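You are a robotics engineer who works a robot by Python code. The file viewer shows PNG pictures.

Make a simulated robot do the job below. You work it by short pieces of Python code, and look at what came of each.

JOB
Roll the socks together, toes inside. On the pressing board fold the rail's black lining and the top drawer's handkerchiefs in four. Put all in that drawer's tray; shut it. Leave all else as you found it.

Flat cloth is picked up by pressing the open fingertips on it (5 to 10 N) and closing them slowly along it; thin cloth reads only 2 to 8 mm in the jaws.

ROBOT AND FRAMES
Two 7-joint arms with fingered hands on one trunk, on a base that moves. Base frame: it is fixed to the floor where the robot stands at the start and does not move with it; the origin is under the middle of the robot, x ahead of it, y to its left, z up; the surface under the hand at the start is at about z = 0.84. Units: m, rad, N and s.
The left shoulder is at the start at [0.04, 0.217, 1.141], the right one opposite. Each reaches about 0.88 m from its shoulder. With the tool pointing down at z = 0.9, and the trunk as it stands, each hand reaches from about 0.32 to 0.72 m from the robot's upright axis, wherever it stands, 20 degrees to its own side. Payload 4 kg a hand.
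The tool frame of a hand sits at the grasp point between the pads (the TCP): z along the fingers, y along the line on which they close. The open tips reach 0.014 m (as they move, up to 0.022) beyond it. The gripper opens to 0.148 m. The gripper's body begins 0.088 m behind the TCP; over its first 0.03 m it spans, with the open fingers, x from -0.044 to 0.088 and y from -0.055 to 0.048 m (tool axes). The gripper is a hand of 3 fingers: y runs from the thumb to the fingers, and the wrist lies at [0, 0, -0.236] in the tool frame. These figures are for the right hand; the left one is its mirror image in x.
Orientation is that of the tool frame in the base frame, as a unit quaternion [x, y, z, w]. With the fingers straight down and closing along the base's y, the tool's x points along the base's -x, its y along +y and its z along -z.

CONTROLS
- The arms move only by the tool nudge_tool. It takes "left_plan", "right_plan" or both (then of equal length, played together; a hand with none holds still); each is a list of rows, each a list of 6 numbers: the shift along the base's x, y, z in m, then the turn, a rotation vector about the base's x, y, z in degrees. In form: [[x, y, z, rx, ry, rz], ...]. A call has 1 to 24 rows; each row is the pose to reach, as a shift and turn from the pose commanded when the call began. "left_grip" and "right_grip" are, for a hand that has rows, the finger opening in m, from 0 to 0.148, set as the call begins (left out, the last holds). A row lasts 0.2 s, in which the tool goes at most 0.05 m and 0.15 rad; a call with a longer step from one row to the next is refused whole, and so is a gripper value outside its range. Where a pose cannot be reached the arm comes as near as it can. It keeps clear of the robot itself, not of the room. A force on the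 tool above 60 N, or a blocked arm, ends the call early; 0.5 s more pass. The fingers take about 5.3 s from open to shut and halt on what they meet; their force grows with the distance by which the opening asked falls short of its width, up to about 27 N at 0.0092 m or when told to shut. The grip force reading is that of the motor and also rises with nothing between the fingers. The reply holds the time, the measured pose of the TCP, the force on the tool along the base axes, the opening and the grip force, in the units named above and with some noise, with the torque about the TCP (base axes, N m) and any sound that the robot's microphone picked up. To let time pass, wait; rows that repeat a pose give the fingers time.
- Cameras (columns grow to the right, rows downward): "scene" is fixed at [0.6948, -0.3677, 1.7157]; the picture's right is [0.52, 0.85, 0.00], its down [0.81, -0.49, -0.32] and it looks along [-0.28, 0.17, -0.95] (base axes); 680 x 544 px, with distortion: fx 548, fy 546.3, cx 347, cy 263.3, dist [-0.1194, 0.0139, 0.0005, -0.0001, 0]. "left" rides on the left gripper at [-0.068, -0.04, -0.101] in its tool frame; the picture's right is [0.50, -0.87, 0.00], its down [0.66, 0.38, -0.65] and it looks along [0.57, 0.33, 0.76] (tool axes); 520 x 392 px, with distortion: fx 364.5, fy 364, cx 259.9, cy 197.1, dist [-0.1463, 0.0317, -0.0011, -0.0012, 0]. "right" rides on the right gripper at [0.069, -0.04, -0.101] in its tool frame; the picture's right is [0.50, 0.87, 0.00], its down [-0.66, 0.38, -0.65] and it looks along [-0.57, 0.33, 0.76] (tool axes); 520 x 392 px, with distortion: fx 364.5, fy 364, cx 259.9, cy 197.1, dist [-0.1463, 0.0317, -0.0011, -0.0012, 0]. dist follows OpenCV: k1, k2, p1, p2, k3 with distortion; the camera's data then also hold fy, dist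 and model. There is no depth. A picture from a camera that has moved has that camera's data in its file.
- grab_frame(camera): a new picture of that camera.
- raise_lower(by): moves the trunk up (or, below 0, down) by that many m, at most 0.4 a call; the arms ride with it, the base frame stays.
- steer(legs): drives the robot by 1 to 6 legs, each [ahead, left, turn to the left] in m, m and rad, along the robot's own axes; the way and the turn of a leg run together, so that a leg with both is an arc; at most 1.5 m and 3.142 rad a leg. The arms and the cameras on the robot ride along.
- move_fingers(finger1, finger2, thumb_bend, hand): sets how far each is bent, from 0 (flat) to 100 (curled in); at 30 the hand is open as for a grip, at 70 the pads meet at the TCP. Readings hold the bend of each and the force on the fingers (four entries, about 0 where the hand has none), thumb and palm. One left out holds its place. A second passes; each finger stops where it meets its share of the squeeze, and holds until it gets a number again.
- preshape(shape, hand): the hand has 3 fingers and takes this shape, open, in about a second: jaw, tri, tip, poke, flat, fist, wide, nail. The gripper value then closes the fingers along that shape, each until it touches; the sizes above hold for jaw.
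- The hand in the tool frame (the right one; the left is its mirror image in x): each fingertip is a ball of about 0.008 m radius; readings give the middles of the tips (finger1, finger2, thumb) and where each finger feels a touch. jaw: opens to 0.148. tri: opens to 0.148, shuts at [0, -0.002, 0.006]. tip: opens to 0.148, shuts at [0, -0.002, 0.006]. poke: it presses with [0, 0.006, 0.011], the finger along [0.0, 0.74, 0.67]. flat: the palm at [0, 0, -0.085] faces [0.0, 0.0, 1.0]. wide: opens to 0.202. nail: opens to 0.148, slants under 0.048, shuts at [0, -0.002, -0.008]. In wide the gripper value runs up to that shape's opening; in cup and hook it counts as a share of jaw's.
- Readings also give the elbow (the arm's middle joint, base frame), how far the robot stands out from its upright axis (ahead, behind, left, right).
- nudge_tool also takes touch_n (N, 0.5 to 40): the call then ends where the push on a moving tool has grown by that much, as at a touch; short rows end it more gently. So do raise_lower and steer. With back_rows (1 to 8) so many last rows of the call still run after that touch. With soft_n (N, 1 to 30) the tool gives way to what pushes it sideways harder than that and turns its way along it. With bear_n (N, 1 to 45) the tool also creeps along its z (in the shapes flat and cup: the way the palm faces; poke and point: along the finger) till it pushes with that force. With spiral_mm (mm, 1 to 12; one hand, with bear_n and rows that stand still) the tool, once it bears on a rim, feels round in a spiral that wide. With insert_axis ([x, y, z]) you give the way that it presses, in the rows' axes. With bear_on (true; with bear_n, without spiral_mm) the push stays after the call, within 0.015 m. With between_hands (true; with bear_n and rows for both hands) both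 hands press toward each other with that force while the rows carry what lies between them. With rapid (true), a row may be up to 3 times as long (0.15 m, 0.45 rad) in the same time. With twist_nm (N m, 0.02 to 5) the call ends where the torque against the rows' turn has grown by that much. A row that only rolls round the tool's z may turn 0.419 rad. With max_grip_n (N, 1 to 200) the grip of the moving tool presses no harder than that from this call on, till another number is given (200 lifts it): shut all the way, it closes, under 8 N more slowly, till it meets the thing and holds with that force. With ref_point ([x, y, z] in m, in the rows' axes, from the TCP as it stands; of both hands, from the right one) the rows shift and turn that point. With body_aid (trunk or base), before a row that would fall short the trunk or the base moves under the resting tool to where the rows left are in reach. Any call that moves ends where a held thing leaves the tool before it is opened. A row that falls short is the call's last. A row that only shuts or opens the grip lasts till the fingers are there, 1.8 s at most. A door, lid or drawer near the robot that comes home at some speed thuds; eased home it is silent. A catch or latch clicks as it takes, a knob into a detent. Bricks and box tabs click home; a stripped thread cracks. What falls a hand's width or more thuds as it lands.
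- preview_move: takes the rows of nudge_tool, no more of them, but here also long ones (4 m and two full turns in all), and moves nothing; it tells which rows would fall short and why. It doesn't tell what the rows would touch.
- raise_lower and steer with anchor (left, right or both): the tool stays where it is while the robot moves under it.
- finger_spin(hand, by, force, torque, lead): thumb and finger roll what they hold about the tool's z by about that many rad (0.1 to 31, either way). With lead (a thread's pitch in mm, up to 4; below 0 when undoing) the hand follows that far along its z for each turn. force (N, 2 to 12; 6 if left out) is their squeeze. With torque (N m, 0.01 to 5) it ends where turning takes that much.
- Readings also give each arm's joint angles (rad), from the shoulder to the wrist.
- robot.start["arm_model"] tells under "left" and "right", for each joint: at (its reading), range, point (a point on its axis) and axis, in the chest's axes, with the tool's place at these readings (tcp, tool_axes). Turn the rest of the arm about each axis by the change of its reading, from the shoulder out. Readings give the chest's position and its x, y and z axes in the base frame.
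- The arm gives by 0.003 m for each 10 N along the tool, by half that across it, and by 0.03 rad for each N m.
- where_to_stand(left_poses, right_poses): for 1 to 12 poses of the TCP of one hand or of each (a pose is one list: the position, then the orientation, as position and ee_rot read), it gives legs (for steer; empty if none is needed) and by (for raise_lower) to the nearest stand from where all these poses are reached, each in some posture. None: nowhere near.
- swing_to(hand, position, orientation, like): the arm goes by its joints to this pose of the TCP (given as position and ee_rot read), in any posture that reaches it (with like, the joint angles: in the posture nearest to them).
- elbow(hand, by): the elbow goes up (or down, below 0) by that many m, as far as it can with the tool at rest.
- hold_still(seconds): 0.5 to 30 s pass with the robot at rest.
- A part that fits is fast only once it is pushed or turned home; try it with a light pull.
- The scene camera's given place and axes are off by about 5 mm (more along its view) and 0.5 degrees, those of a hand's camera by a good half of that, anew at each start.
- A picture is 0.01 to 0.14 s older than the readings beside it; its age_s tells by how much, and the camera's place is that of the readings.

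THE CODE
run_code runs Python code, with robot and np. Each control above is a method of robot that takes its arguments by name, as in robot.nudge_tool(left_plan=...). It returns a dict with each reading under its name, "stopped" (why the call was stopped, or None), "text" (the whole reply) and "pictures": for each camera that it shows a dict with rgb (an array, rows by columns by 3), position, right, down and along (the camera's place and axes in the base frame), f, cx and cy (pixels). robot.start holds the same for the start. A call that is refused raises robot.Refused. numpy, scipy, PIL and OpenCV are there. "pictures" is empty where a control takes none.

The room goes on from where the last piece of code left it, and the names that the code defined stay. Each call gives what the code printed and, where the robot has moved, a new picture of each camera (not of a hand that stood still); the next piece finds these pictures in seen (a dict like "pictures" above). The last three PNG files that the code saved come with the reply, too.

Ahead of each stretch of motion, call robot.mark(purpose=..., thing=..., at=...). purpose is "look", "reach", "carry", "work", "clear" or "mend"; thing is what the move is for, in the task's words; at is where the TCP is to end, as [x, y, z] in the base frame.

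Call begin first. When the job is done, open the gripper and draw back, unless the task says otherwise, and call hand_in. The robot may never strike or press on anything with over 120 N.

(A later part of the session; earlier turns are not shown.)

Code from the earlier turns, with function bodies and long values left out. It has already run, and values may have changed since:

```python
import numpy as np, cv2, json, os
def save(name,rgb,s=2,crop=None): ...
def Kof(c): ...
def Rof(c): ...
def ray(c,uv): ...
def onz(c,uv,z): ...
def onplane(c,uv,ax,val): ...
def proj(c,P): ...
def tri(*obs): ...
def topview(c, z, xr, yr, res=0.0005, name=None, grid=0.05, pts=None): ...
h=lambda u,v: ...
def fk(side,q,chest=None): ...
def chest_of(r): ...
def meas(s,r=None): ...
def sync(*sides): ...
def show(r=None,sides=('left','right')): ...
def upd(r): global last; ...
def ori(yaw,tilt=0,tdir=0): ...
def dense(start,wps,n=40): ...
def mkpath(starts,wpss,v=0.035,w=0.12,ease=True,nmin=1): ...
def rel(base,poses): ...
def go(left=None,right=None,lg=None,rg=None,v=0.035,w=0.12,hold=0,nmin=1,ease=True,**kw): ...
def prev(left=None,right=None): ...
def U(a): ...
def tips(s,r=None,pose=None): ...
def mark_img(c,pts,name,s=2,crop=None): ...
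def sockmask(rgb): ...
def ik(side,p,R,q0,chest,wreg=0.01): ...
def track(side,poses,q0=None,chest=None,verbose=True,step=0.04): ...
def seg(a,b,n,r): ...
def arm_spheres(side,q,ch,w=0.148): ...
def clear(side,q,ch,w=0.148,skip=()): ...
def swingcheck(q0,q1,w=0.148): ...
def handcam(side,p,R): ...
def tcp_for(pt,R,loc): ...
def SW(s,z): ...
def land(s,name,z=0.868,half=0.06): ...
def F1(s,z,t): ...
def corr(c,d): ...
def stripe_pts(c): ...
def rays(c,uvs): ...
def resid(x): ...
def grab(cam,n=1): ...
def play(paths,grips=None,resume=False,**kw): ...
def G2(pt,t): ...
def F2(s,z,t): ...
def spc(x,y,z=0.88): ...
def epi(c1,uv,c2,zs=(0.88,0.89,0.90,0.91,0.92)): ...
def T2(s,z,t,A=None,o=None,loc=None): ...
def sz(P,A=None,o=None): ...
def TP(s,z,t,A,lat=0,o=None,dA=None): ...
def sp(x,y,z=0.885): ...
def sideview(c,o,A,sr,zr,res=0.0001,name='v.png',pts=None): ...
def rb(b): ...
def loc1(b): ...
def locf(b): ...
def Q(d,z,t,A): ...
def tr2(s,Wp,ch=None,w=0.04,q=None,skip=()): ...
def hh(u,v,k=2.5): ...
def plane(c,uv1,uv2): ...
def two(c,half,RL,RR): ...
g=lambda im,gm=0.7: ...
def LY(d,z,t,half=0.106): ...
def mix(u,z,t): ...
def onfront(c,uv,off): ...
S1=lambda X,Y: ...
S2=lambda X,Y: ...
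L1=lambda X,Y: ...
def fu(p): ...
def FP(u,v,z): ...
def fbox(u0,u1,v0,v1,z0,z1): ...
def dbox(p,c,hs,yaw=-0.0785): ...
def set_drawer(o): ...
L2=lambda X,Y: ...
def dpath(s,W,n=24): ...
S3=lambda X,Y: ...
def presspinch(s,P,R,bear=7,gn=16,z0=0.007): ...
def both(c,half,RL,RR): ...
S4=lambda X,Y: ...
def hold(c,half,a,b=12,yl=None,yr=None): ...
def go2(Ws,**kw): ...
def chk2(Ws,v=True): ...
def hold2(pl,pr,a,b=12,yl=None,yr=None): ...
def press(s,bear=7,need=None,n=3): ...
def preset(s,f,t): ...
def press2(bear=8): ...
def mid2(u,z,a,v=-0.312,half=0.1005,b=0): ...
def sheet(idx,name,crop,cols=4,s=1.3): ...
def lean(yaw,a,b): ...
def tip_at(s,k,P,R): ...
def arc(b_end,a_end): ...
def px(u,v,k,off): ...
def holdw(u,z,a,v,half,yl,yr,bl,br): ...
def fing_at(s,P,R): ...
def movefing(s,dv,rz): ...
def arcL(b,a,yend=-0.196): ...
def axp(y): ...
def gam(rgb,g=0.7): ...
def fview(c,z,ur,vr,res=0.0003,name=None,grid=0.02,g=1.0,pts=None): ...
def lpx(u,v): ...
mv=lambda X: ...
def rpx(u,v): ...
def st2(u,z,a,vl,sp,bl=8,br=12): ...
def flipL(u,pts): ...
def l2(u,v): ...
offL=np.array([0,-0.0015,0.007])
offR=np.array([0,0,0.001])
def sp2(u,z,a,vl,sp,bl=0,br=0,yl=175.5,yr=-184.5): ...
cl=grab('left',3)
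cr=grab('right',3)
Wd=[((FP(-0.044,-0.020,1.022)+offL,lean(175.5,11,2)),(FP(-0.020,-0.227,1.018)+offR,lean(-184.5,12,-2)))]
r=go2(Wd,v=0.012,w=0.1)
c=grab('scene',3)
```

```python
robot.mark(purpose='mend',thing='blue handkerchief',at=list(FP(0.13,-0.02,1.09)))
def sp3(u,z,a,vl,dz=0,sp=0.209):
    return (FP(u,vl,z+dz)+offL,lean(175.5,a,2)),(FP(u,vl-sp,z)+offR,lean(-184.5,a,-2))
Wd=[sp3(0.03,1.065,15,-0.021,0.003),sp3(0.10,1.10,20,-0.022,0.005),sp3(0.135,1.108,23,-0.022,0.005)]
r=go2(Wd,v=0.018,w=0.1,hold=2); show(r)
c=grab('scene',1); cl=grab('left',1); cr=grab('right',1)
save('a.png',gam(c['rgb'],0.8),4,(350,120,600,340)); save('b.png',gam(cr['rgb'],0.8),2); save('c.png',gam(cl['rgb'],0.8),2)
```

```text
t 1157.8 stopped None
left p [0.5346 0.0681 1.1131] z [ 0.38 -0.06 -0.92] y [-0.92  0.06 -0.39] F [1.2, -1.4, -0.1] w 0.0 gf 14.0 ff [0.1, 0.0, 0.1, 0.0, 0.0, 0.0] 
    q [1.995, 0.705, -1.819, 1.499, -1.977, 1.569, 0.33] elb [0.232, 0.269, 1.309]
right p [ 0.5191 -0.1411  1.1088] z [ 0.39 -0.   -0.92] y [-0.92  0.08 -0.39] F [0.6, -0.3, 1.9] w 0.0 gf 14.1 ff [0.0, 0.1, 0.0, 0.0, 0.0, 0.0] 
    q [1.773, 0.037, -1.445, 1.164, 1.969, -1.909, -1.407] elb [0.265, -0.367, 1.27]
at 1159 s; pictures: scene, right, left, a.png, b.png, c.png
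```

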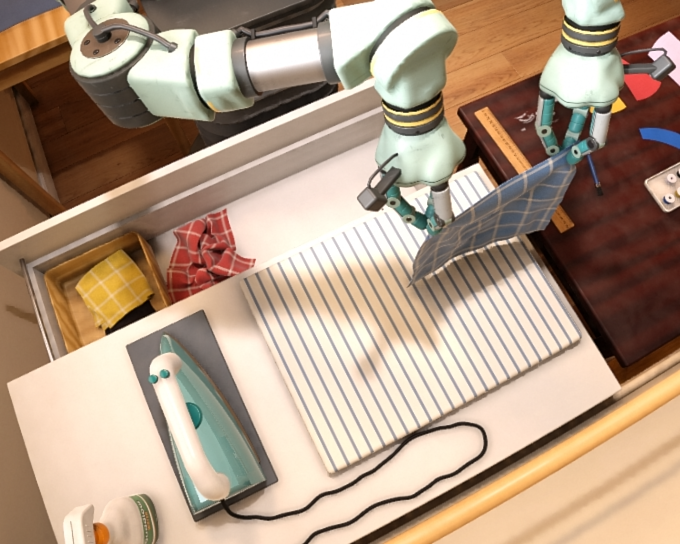

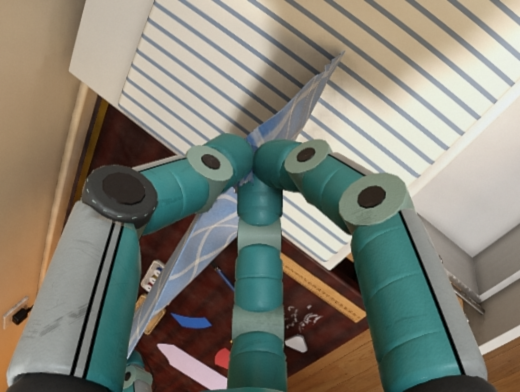

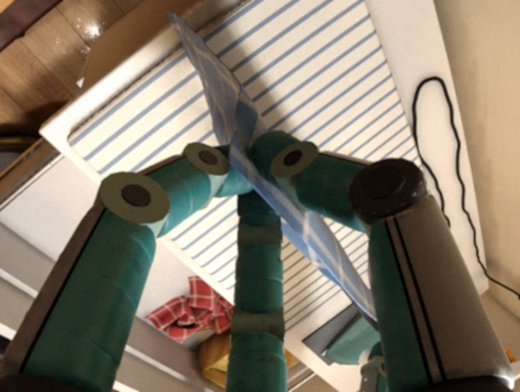

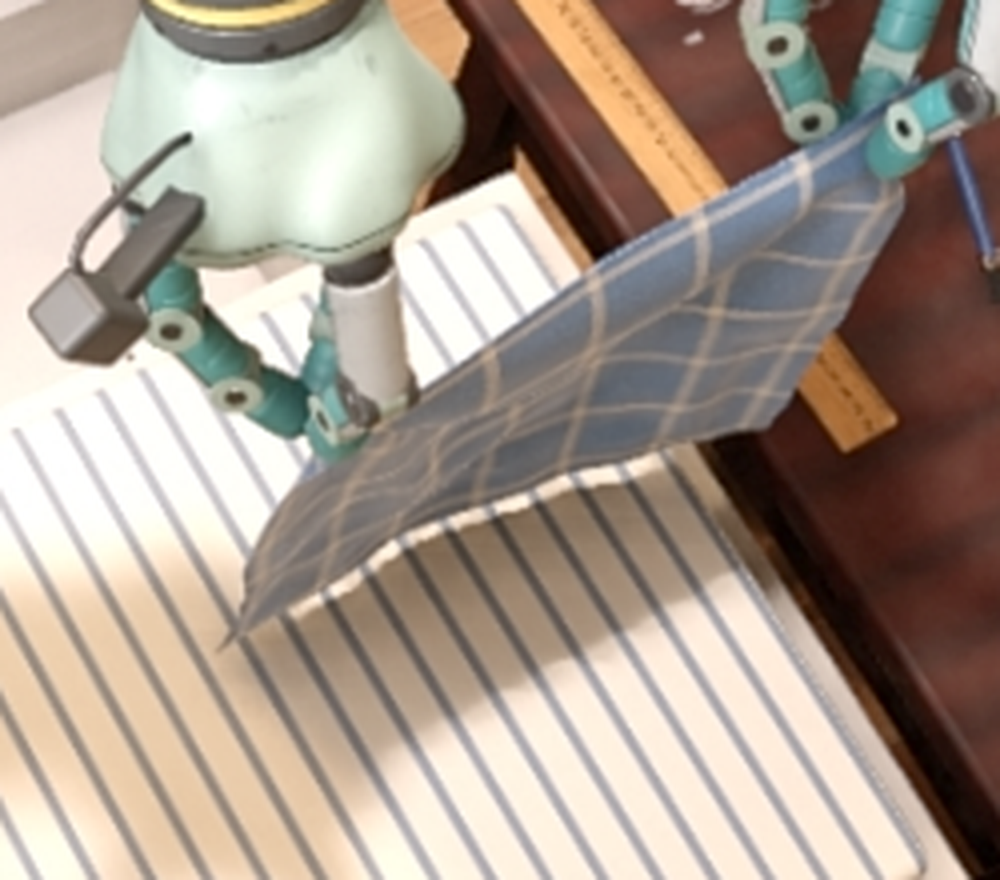

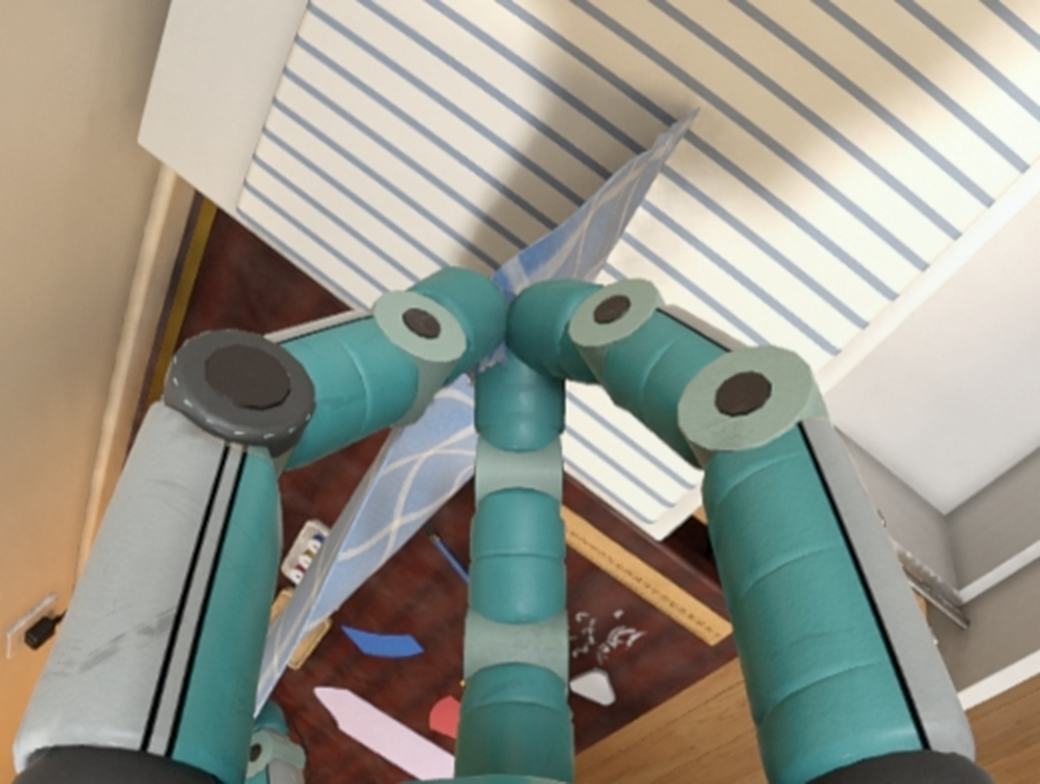

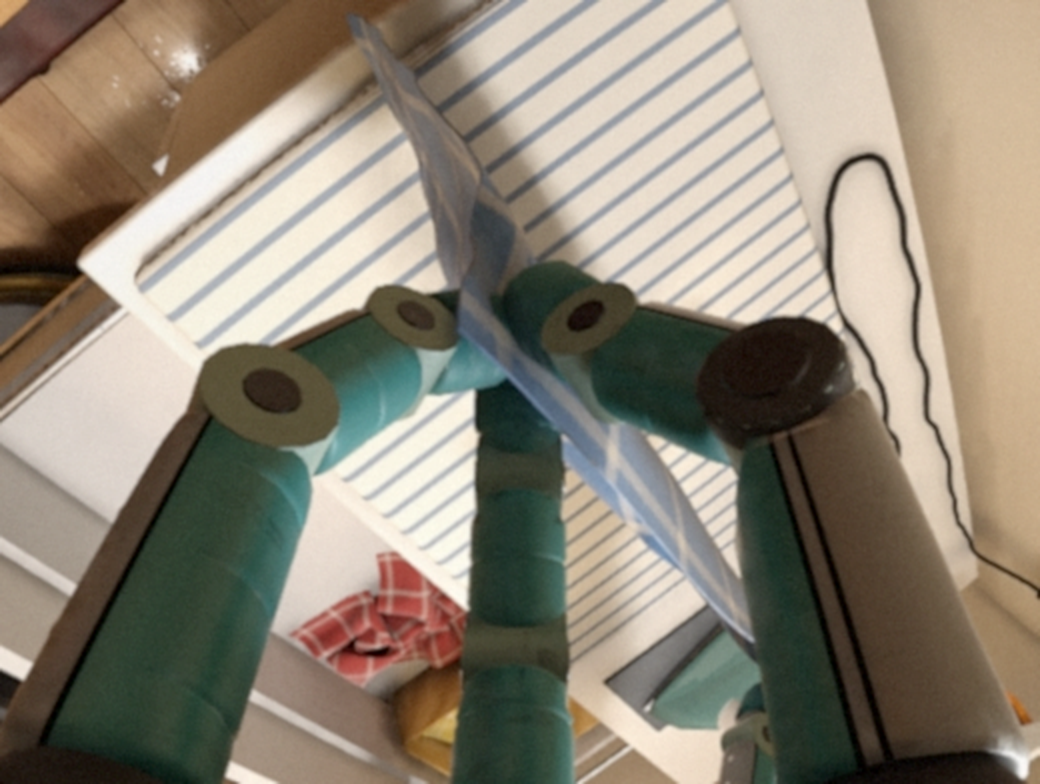

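```python
BR,e=tri((c,px(218,652,4,(350,120))),(cr,px(700,107,2,(0,0)))); print(np.round(fu(BR),4),e)
BL,e=tri((c,px(768,428,4,(350,120))),(cl,px(350,17,2,(0,0)))); print(np.round(fu(BL),4),e,np.linalg.norm(BL-BR))
for uv in [(400,545),(600,468)]: print(np.round(fu(onz(c,px(*uv,4,(350,120)),0.87)),4))
print(fu(meas('left')[0]),fu(meas('right')[0]))
```

```text
[ 0.1456 -0.2455  0.8875] [0.0003, 0.0003]
[0.1668 0.0107 0.8825] [0.0048, 0.0048] 0.25717339657910754
[ 0.135  -0.1523  0.87  ]
[ 0.1432 -0.0596  0.87  ]
[ 0.1347 -0.0214  1.1131] [ 0.1357 -0.2312  1.1088]
at 1159 s; pictures: none, as the robot has not moved
```

```python
robot.mark(purpose='work',thing='blue handkerchief',at=list(FP(-0.01,-0.03,1.01)))
def sp4(u,z,a,vl,du=0,dz=0,sp=0.209,bl=2,br=2):
    return (FP(u+du,vl,z+dz)+offL,lean(175.5,a,bl)),(FP(u,vl-sp,z)+offR,lean(-184.5,a,-br))
Wd=[sp4(0.128,1.098,23,-0.031,-0.003,0.003),sp4(0.122,1.082,22,-0.031,-0.004,0.003),sp4(0.09,1.066,20,-0.031,-0.006,0.003),sp4(0.04,1.044,16,-0.030,-0.008,0.003),sp4(-0.004,1.018,12,-0.029,-0.010,0.003)]
r=go2(Wd,v=0.016,w=0.1); show(r)
c=grab('scene',3); fview(c,0.863,(-0.04,0.22),(-0.30,0.03),res=0.00035,name='a.png')
```

```text
t 1162.6 stopped None
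left p [0.3853 0.0727 1.0209] z [ 0.2  -0.05 -0.98] y [-0.98  0.07 -0.21] F [0.8, -1.8, 0.8] w 0.0 gf 14.1 ff [0.0, 0.0, 0.1, 0.1, 0.1, 0.0] 
    q [1.948, 0.904, -1.866, 2.042, -2.021, 1.609, 0.648] elb [0.197, 0.327, 1.275]
right p [ 0.3798 -0.137   1.0188] z [ 0.21  0.02 -0.98] y [-0.98  0.09 -0.2 ] F [0.8, -0.1, 1.1] w 0.0 gf 13.8 ff [0.1, 0.0, 0.1, 0.0, 0.1, 0.0] 
    q [1.723, 0.168, -1.573, 1.705, 2.103, -1.859, -1.007] elb [0.264, -0.414, 1.247]
at 1163 s; pictures: scene, right, left, a.png
```

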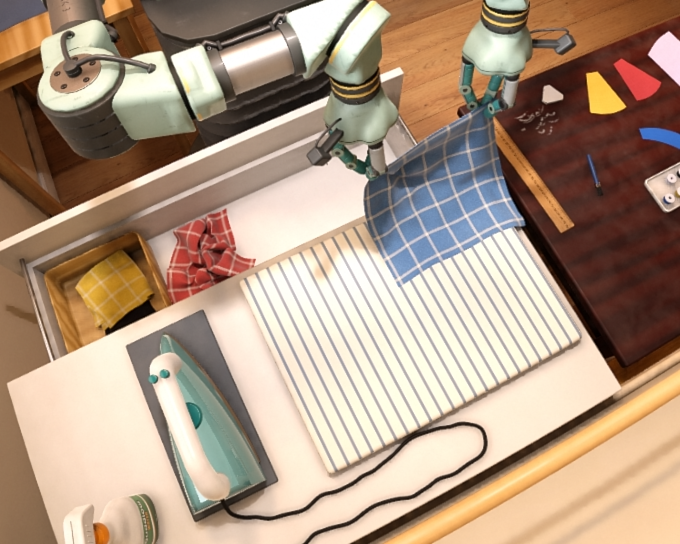

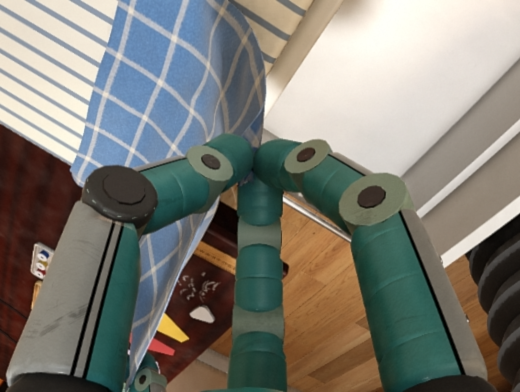

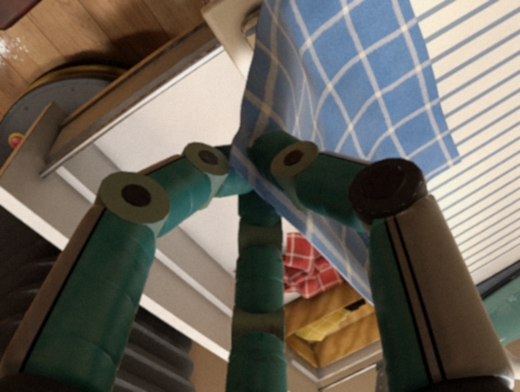

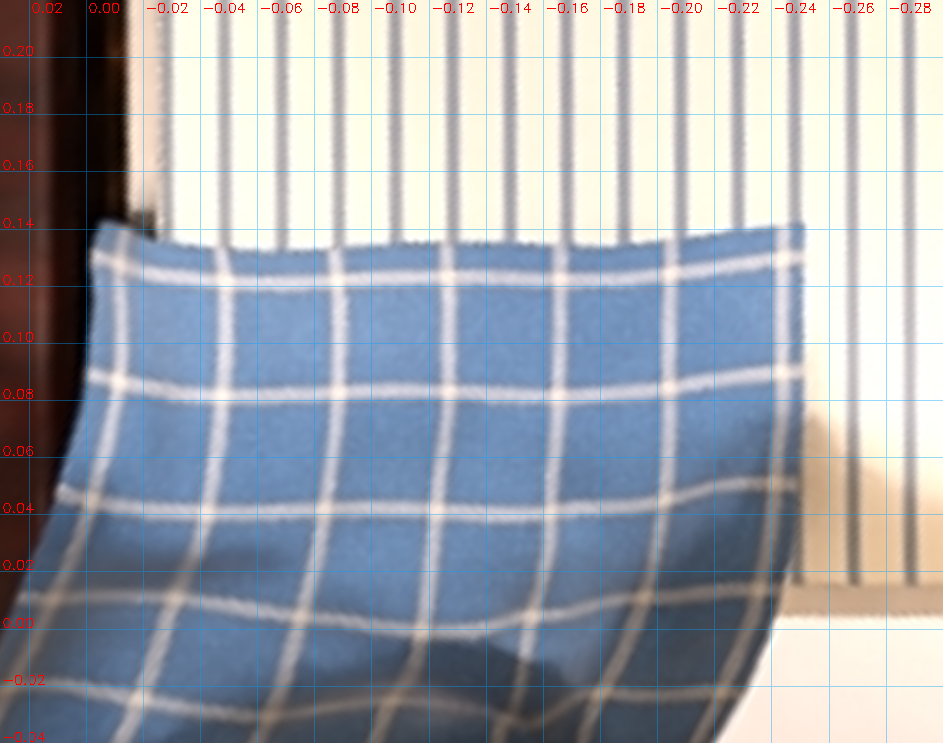

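```python
Wd=[sp4(-0.019,1.018,12,-0.029,-0.008,0.003)]
r=go2(Wd,v=0.005,w=0.1)
c=grab('scene',3); fview(c,0.863,(-0.04,0.22),(-0.30,0.03),res=0.00035,name='a.png')
```

```text
at 1164 s; pictures: scene, right, left, a.png
```

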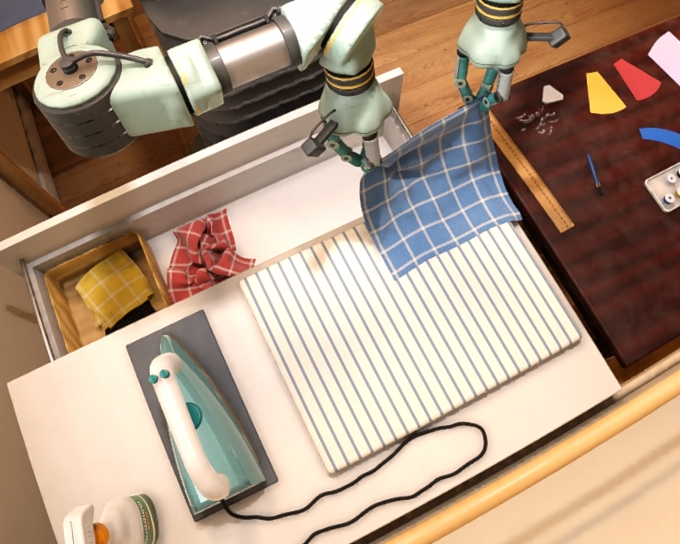

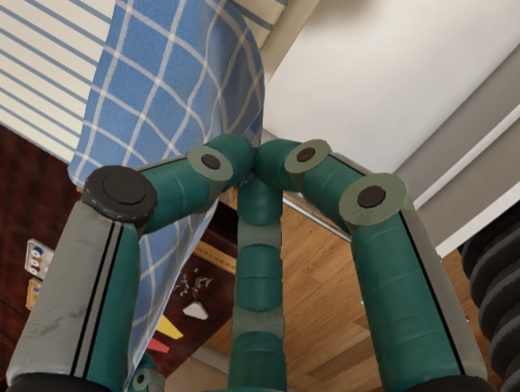

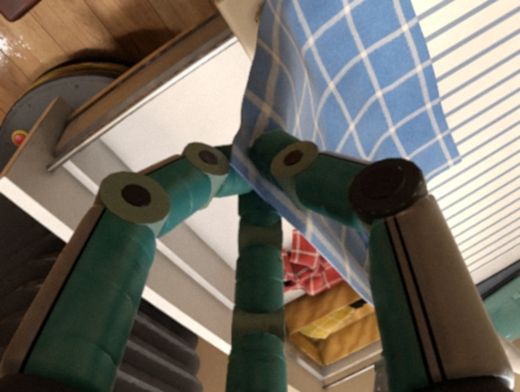

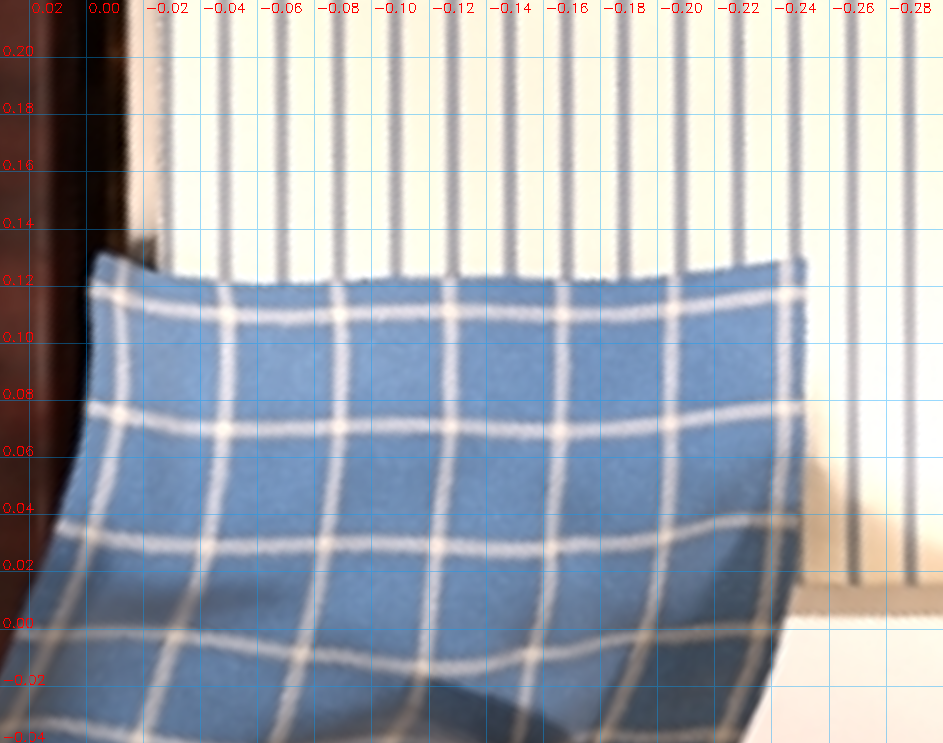

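```python
Wd=[sp4(0.012,0.996,10,-0.026,-0.004,0.002),sp4(0.046,0.963,7,-0.023,0.0,0.001),sp4(0.076,0.927,4,-0.021,0.003,0),sp4(0.094,0.897,1,-0.020,0.006,0,bl=0,br=0)]
if chk2(Wd+[sp4(0.102,0.881,0,-0.020,0.008,0,bl=0,br=0)],False):
    robot.mark(purpose='work',thing='blue handkerchief',at=list(FP(0.11,-0.02,0.881)))
    r=go2(Wd,v=0.016,w=0.1); show(r)
    c=grab('scene',3); fview(c,0.865,(-0.04,0.18),(-0.30,0.03),res=0.00035,name='a.png')
    cl=grab('left',2); cr=grab('right',2); save('b.png',gam(cr['rgb'],0.8),2); save('c.png',gam(cl['rgb'],0.8),2)
```

```text
every row is in reach
left fingertips at the last pose, as now bent (base frame): [[0.505, 0.073, 0.875], [0.506, 0.063, 0.873], [0.517, 0.071, 0.874]]
right fingertips at the last pose, as now bent (base frame): [[0.482, -0.142, 0.875], [0.483, -0.131, 0.874], [0.497, -0.137, 0.875]]
t 1167.4 stopped None
left p [0.5002 0.0724 0.897 ] z [ 0.01 -0.   -1.  ] y [-1.    0.08 -0.01] F [0.2, -1.2, 1.1] w 0.0 gf 13.4 ff [0.0, 0.0, 0.1, 0.0, 0.1, 0.0] 
    q [1.649, 0.595, -1.916, 1.292, -1.88, 1.529, 0.225] elb [0.273, 0.233, 1.207]
right p [ 0.4786 -0.136   0.8978] z [ 0.01  0.   -1.  ] y [-1.    0.08 -0.01] F [-1.1, -0.7, 1.6] w 0.0 gf 13.9 ff [0.1, 0.0, 0.0, 0.1, 0.0, 0.0] 
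    q [1.447, -0.056, -1.513, 0.908, 2.011, -1.859, -1.59] elb [0.27, -0.333, 1.149]
at 1167 s; pictures: scene, right, left, a.png, b.png, c.png
```

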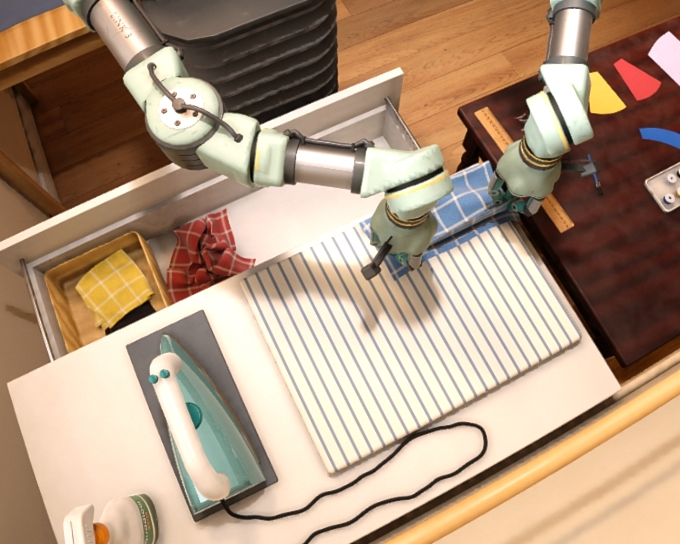

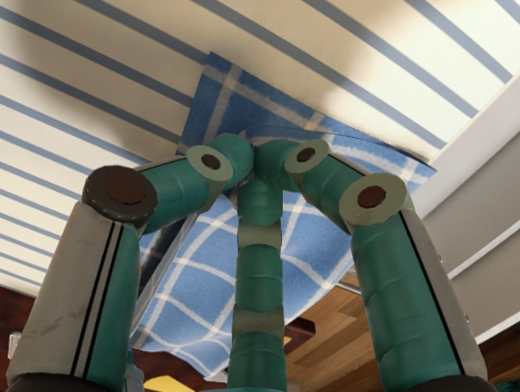

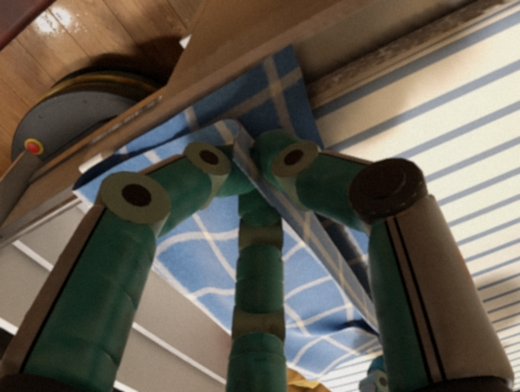

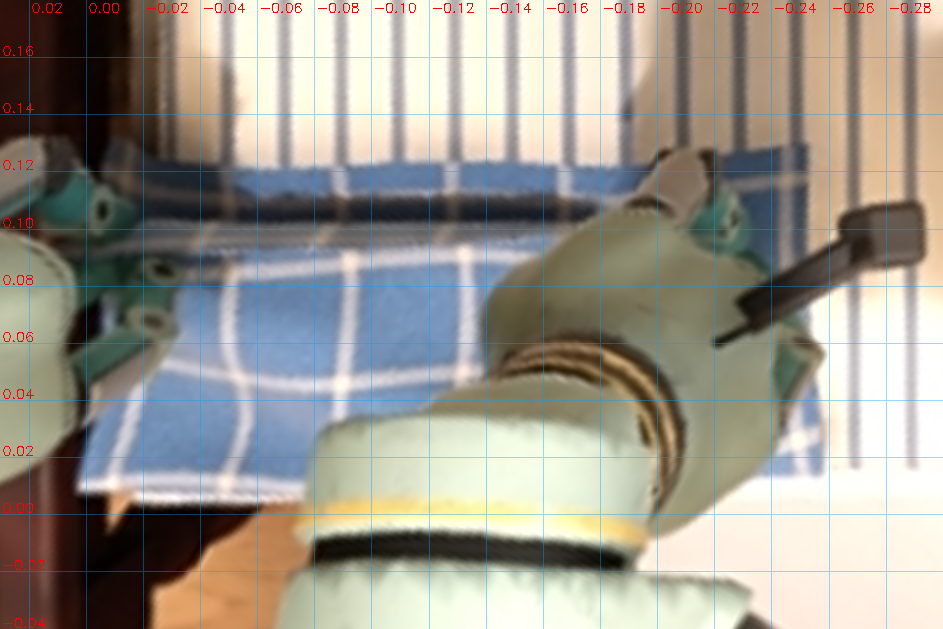

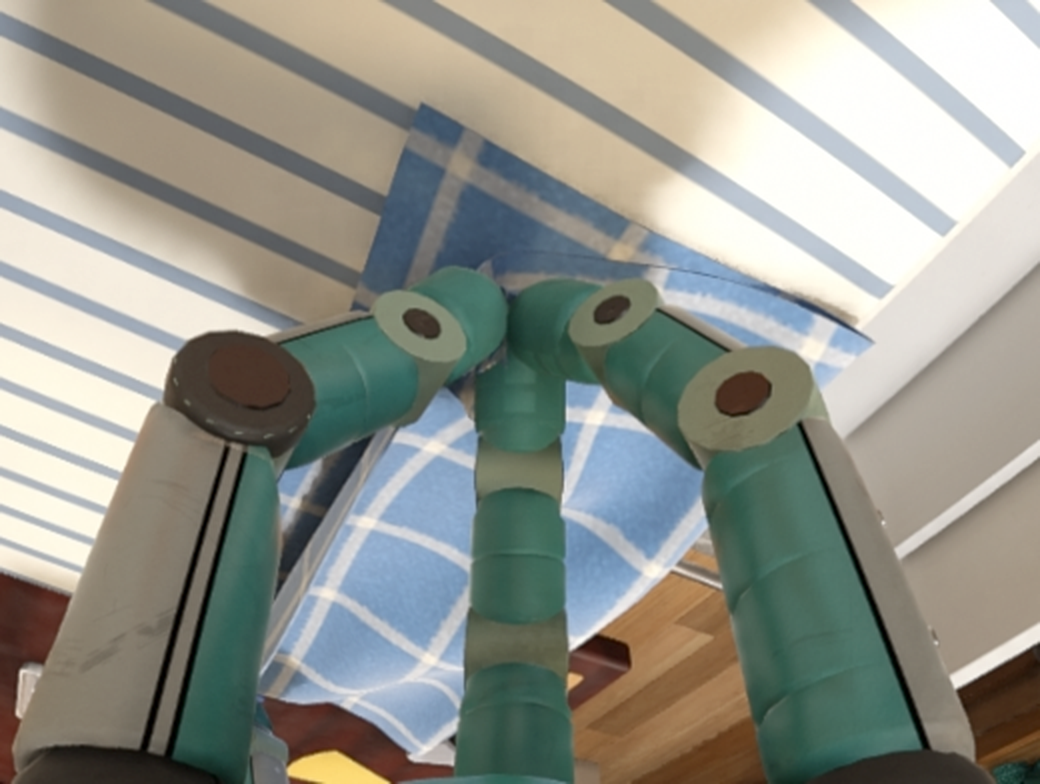

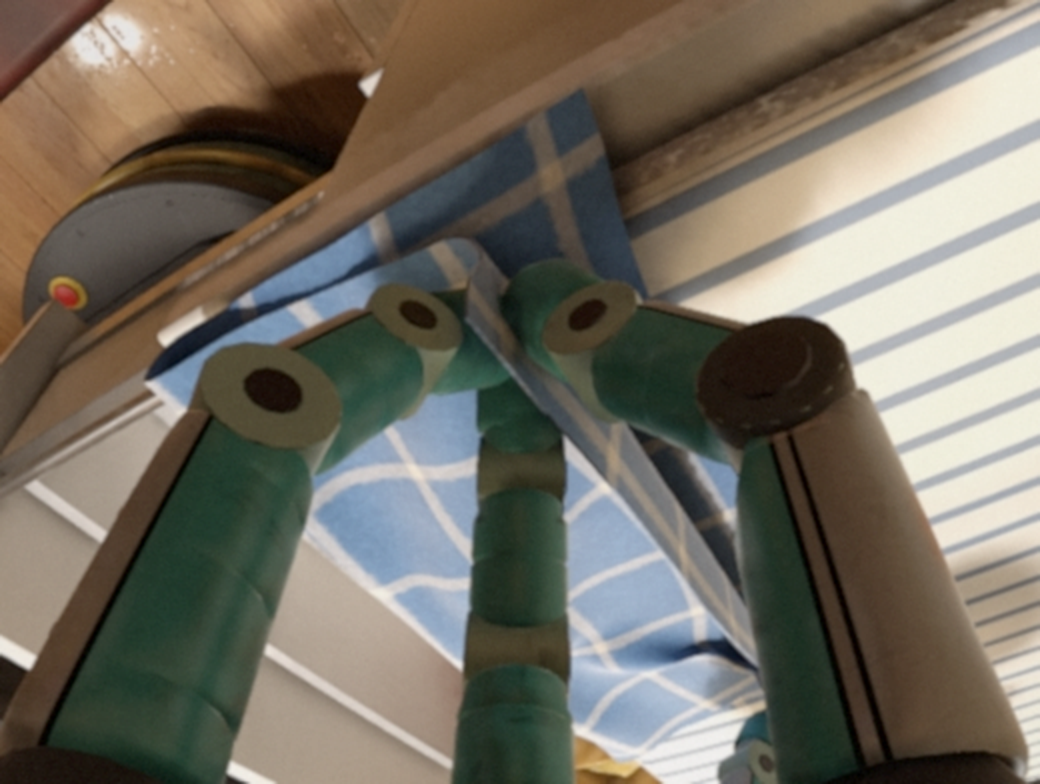

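```python
c=grab('scene',3)
fview(c,0.865,(-0.04,0.18),(-0.30,0.03),res=0.00035,name='a.png')
l=grab('left',2); r=grab('right',2)
save('l.png',l['rgb'],2); save('r.png',r['rgb'],2)
```

```text
at 1167 s; pictures: a.png, l.png, r.png
```

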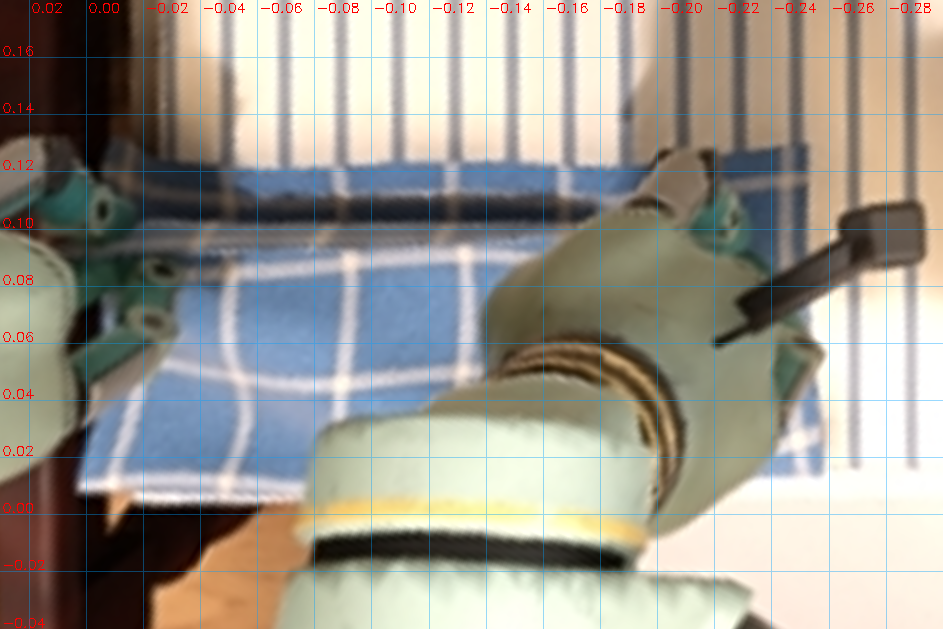

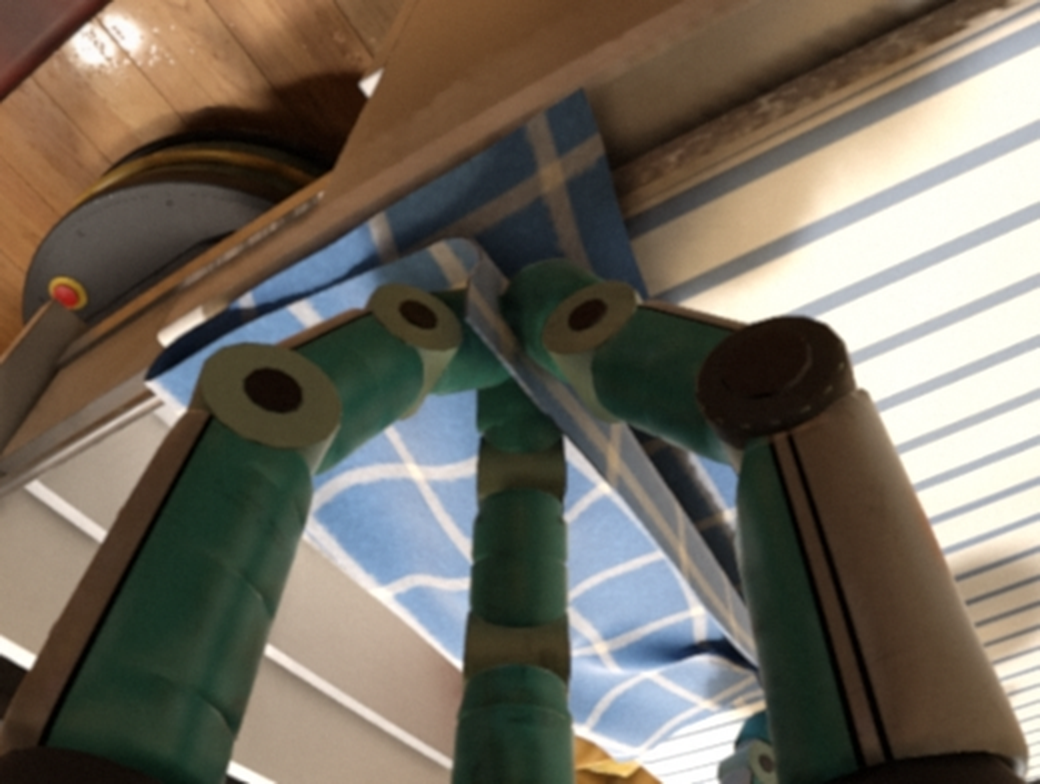

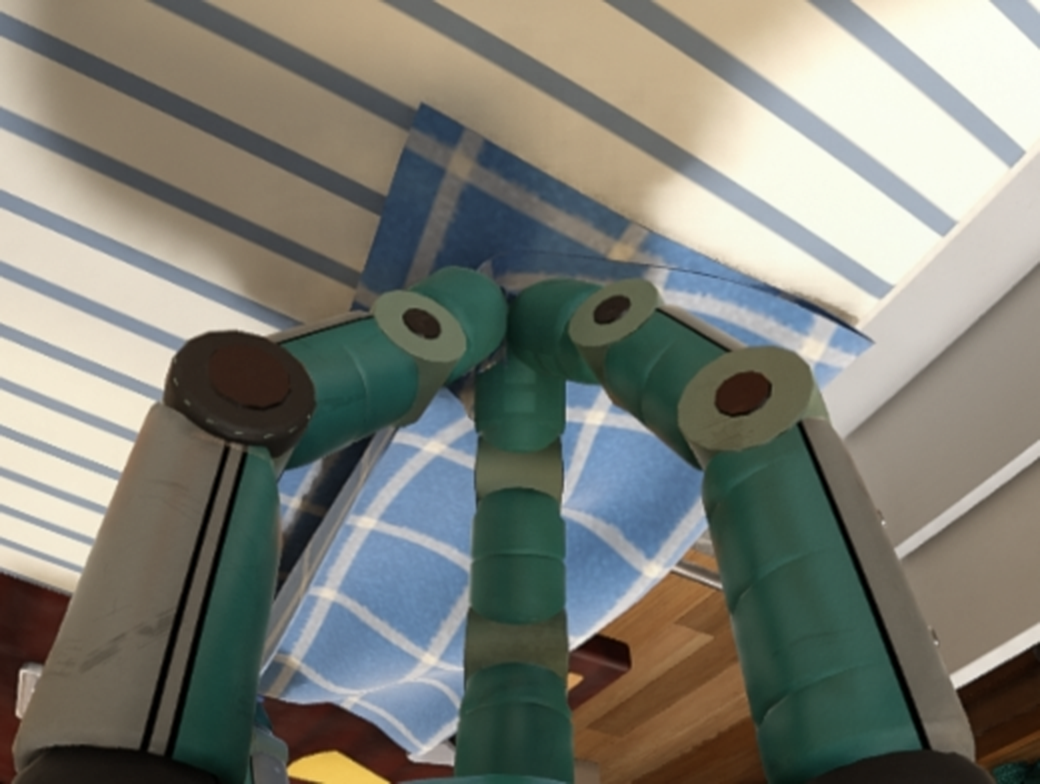

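```python
print(fu(meas('left')[0]),fu(meas('right')[0]))
Ws=[sp4(0.066,0.94,5,-0.021,0.004,0,bl=0,br=0),sp4(0.02,0.972,9,-0.022,0.002,0,bl=1,br=1),sp4(-0.025,0.987,12,-0.023,0,0,bl=1,br=1),sp4(-0.05,0.99,12,-0.023,0,0,bl=1,br=1)]
ok=chk2(Ws)
print(ok)
if ok:
    robot.mark(purpose='mend',thing='blue handkerchief',at=Ws[-1][1][0].tolist())
    r=go2(Ws,v=0.025); show(r)
    c=grab('scene',3)
    fview(c,0.865,(-0.08,0.18),(-0.30,0.03),res=0.00035,name='a.png')
```

```text
[ 0.1001 -0.0198  0.897 ] [ 0.0949 -0.2293  0.8978]
[0.47 0.07 0.95] err 0.000 0.0 q [ 1.75  0.69 -1.91  1.55 -1.95  1.55  0.38] elb [0.26 0.27 1.24] wr [0.45 0.07 1.18]
       [('top', 0.091), ('dleft', 0.18), ('side', 0.214)]
[0.42 0.07 0.98] err 0.000 0.0 q [ 1.83  0.82 -1.88  1.84 -2.02  1.56  0.55] elb [0.23 0.31 1.25] wr [0.39 0.08 1.21]
       [('top', 0.122), ('dleft', 0.206), ('side', 0.242)]
[0.38 0.08 0.99] err 0.000 0.0 q [ 1.88  0.92 -1.87  2.08 -2.09  1.59  0.69] elb [0.2  0.33 1.26] wr [0.33 0.09 1.22]
       [('top', 0.14), ('dleft', 0.221), ('side', 0.256)]
[0.35 0.08 1.  ] err 0.000 0.0 q [ 1.9   0.95 -1.87  2.18 -2.1   1.61  0.74] elb [0.19 0.34 1.26] wr [0.3  0.09 1.23]
       [('top', 0.148), ('dleft', 0.224), ('side', 0.258)]
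[ 0.45 -0.13  0.94] err 0.000 0.0 q [ 1.53  0.04 -1.55  1.22  2.04 -1.87 -1.37] elb [ 0.28 -0.37  1.18] wr [ 0.43 -0.13  1.18]
       [('top', 0.085), ('handle', 0.218), ('iron', 0.222)]
[ 0.4  -0.13  0.97] err 0.000 0.0 q [ 1.61  0.12 -1.58  1.54  2.04 -1.85 -1.14] elb [ 0.27 -0.4   1.21] wr [ 0.37 -0.13  1.21]
       [('top', 0.116), ('handle', 0.225), ('iron', 0.24)]
[ 0.36 -0.13  0.99] err 0.000 0.0 q [ 1.68  0.15 -1.61  1.77  2.03 -1.83 -0.94] elb [ 0.27 -0.41  1.23] wr [ 0.31 -0.13  1.22]
       [('top', 0.134), ('handle', 0.24), ('iron', 0.26)]
[ 0.33 -0.13  0.99] err 0.000 0.0 q [ 1.7   0.15 -1.63  1.86  2.05 -1.83 -0.85] elb [ 0.27 -0.41  1.24] wr [ 0.28 -0.13  1.22]
       [('top', 0.142), ('handle', 0.248), ('panel', 0.262)]
every row is in reach
left fingertips at the last pose, as now bent (base frame): [[0.346, 0.082, 0.983], [0.349, 0.072, 0.982], [0.358, 0.081, 0.985]]
right fingertips at the last pose, as now bent (base frame): [[0.332, -0.133, 0.983], [0.333, -0.122, 0.982], [0.347, -0.128, 0.986]]
True
t 1169.7 stopped None
left p [0.3502 0.0808 0.99  ] z [ 0.2  -0.03 -0.98] y [-0.98  0.07 -0.2 ] F [0.5, -1.2, -0.1] w 0.0 gf 13.9 ff [0.1, 0.0, 0.0, 0.0, 0.0, 0.1] 
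    q [1.908, 0.96, -1.897, 2.19, -2.108, 1.59, 0.759] elb [0.187, 0.342, 1.261]
right p [ 0.3349 -0.1279  0.991 ] z [ 0.2   0.   -0.98] y [-0.98  0.08 -0.2 ] F [0.1, -0.4, 0.9] w 0.0 gf 13.8 ff [0.0, 0.1, 0.0, 0.0, 0.0, 0.0] 
    q [1.702, 0.152, -1.62, 1.862, 2.054, -1.833, -0.846] elb [0.266, -0.408, 1.239]
at 1170 s; pictures: scene, right, left, a.png
```

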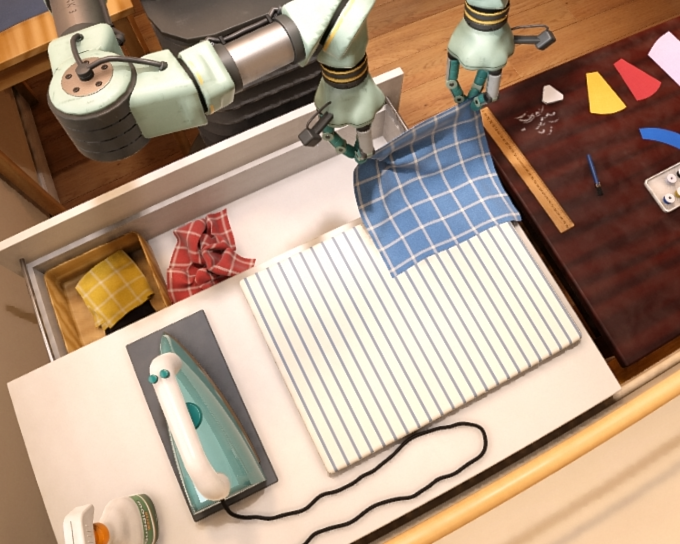

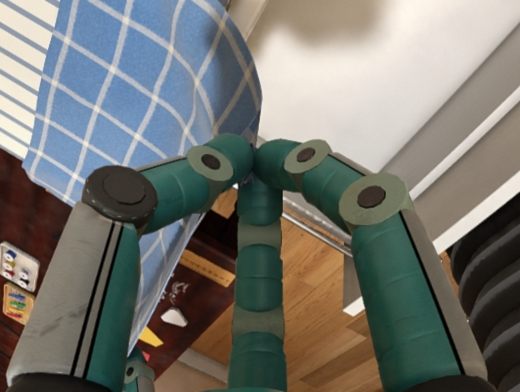

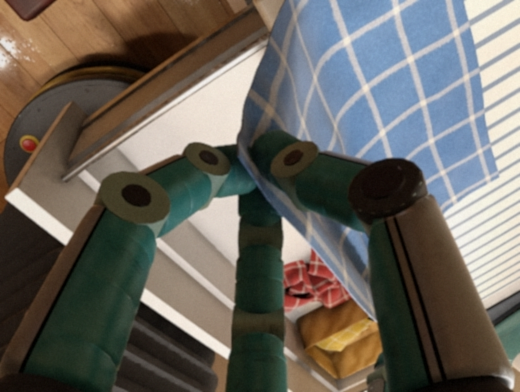

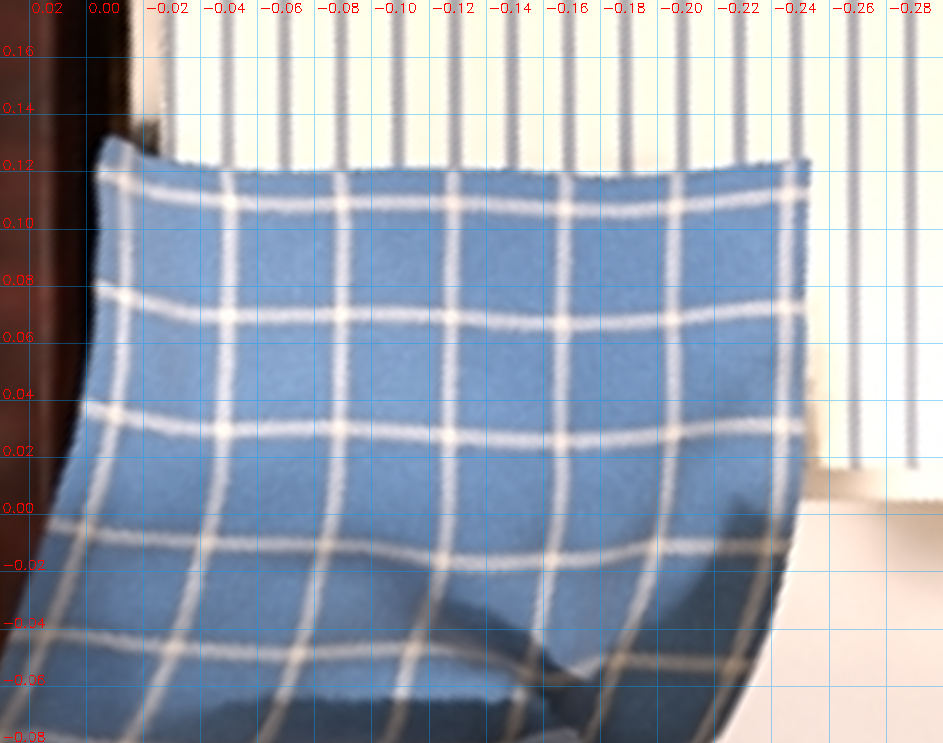

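```python
W1=[sp4(-0.057,0.99,12,-0.022,-0.001,0,bl=1,br=1)]
W2=[sp4(-0.035,0.975,11,-0.021,0,0,bl=1,br=1),sp4(-0.008,0.958,9,-0.020,0.001,0,bl=1,br=1),sp4(0.028,0.944,6,-0.020,0.003,0,bl=0,br=0),sp4(0.06,0.922,3,-0.020,0.005,0,bl=0,br=0),sp4(0.08,0.897,1,-0.020,0.006,0,bl=0,br=0)]
robot.mark(purpose='work',thing='blue handkerchief',at=W2[-1][1][0].tolist())
r=go2(W1,v=0.008)
c=grab('scene',3)
fview(c,0.865,(-0.08,0.18),(-0.30,0.03),res=0.00035,name='b.png')
r=go2(W2,v=0.022); show(r)
c=grab('scene',3)
fview(c,0.865,(-0.04,0.18),(-0.30,0.03),res=0.00035,name='a.png')
```

```text
t 1173.3 stopped None
left p [0.4856 0.0736 0.8967] z [ 0.01 -0.   -1.  ] y [-1.    0.08 -0.01] F [0.1, -1.7, 1.2] w 0.0 gf 14.0 ff [0.1, 0.0, 0.0, 0.0, 0.1, 0.0] 
    q [1.665, 0.625, -1.936, 1.375, -1.885, 1.511, 0.281] elb [0.268, 0.243, 1.211]
right p [ 0.4641 -0.135   0.8982] z [ 0.01 -0.   -1.  ] y [-1.    0.07 -0.01] F [0.1, -0.8, 1.0] w 0.0 gf 13.5 ff [0.0, 0.0, 0.0, 0.0, 0.0, 0.0] 
    q [1.44, -0.024, -1.511, 1.009, 2.014, -1.874, -1.517] elb [0.27, -0.344, 1.147]
at 1173 s; pictures: scene, right, left, b.png, a.png
```

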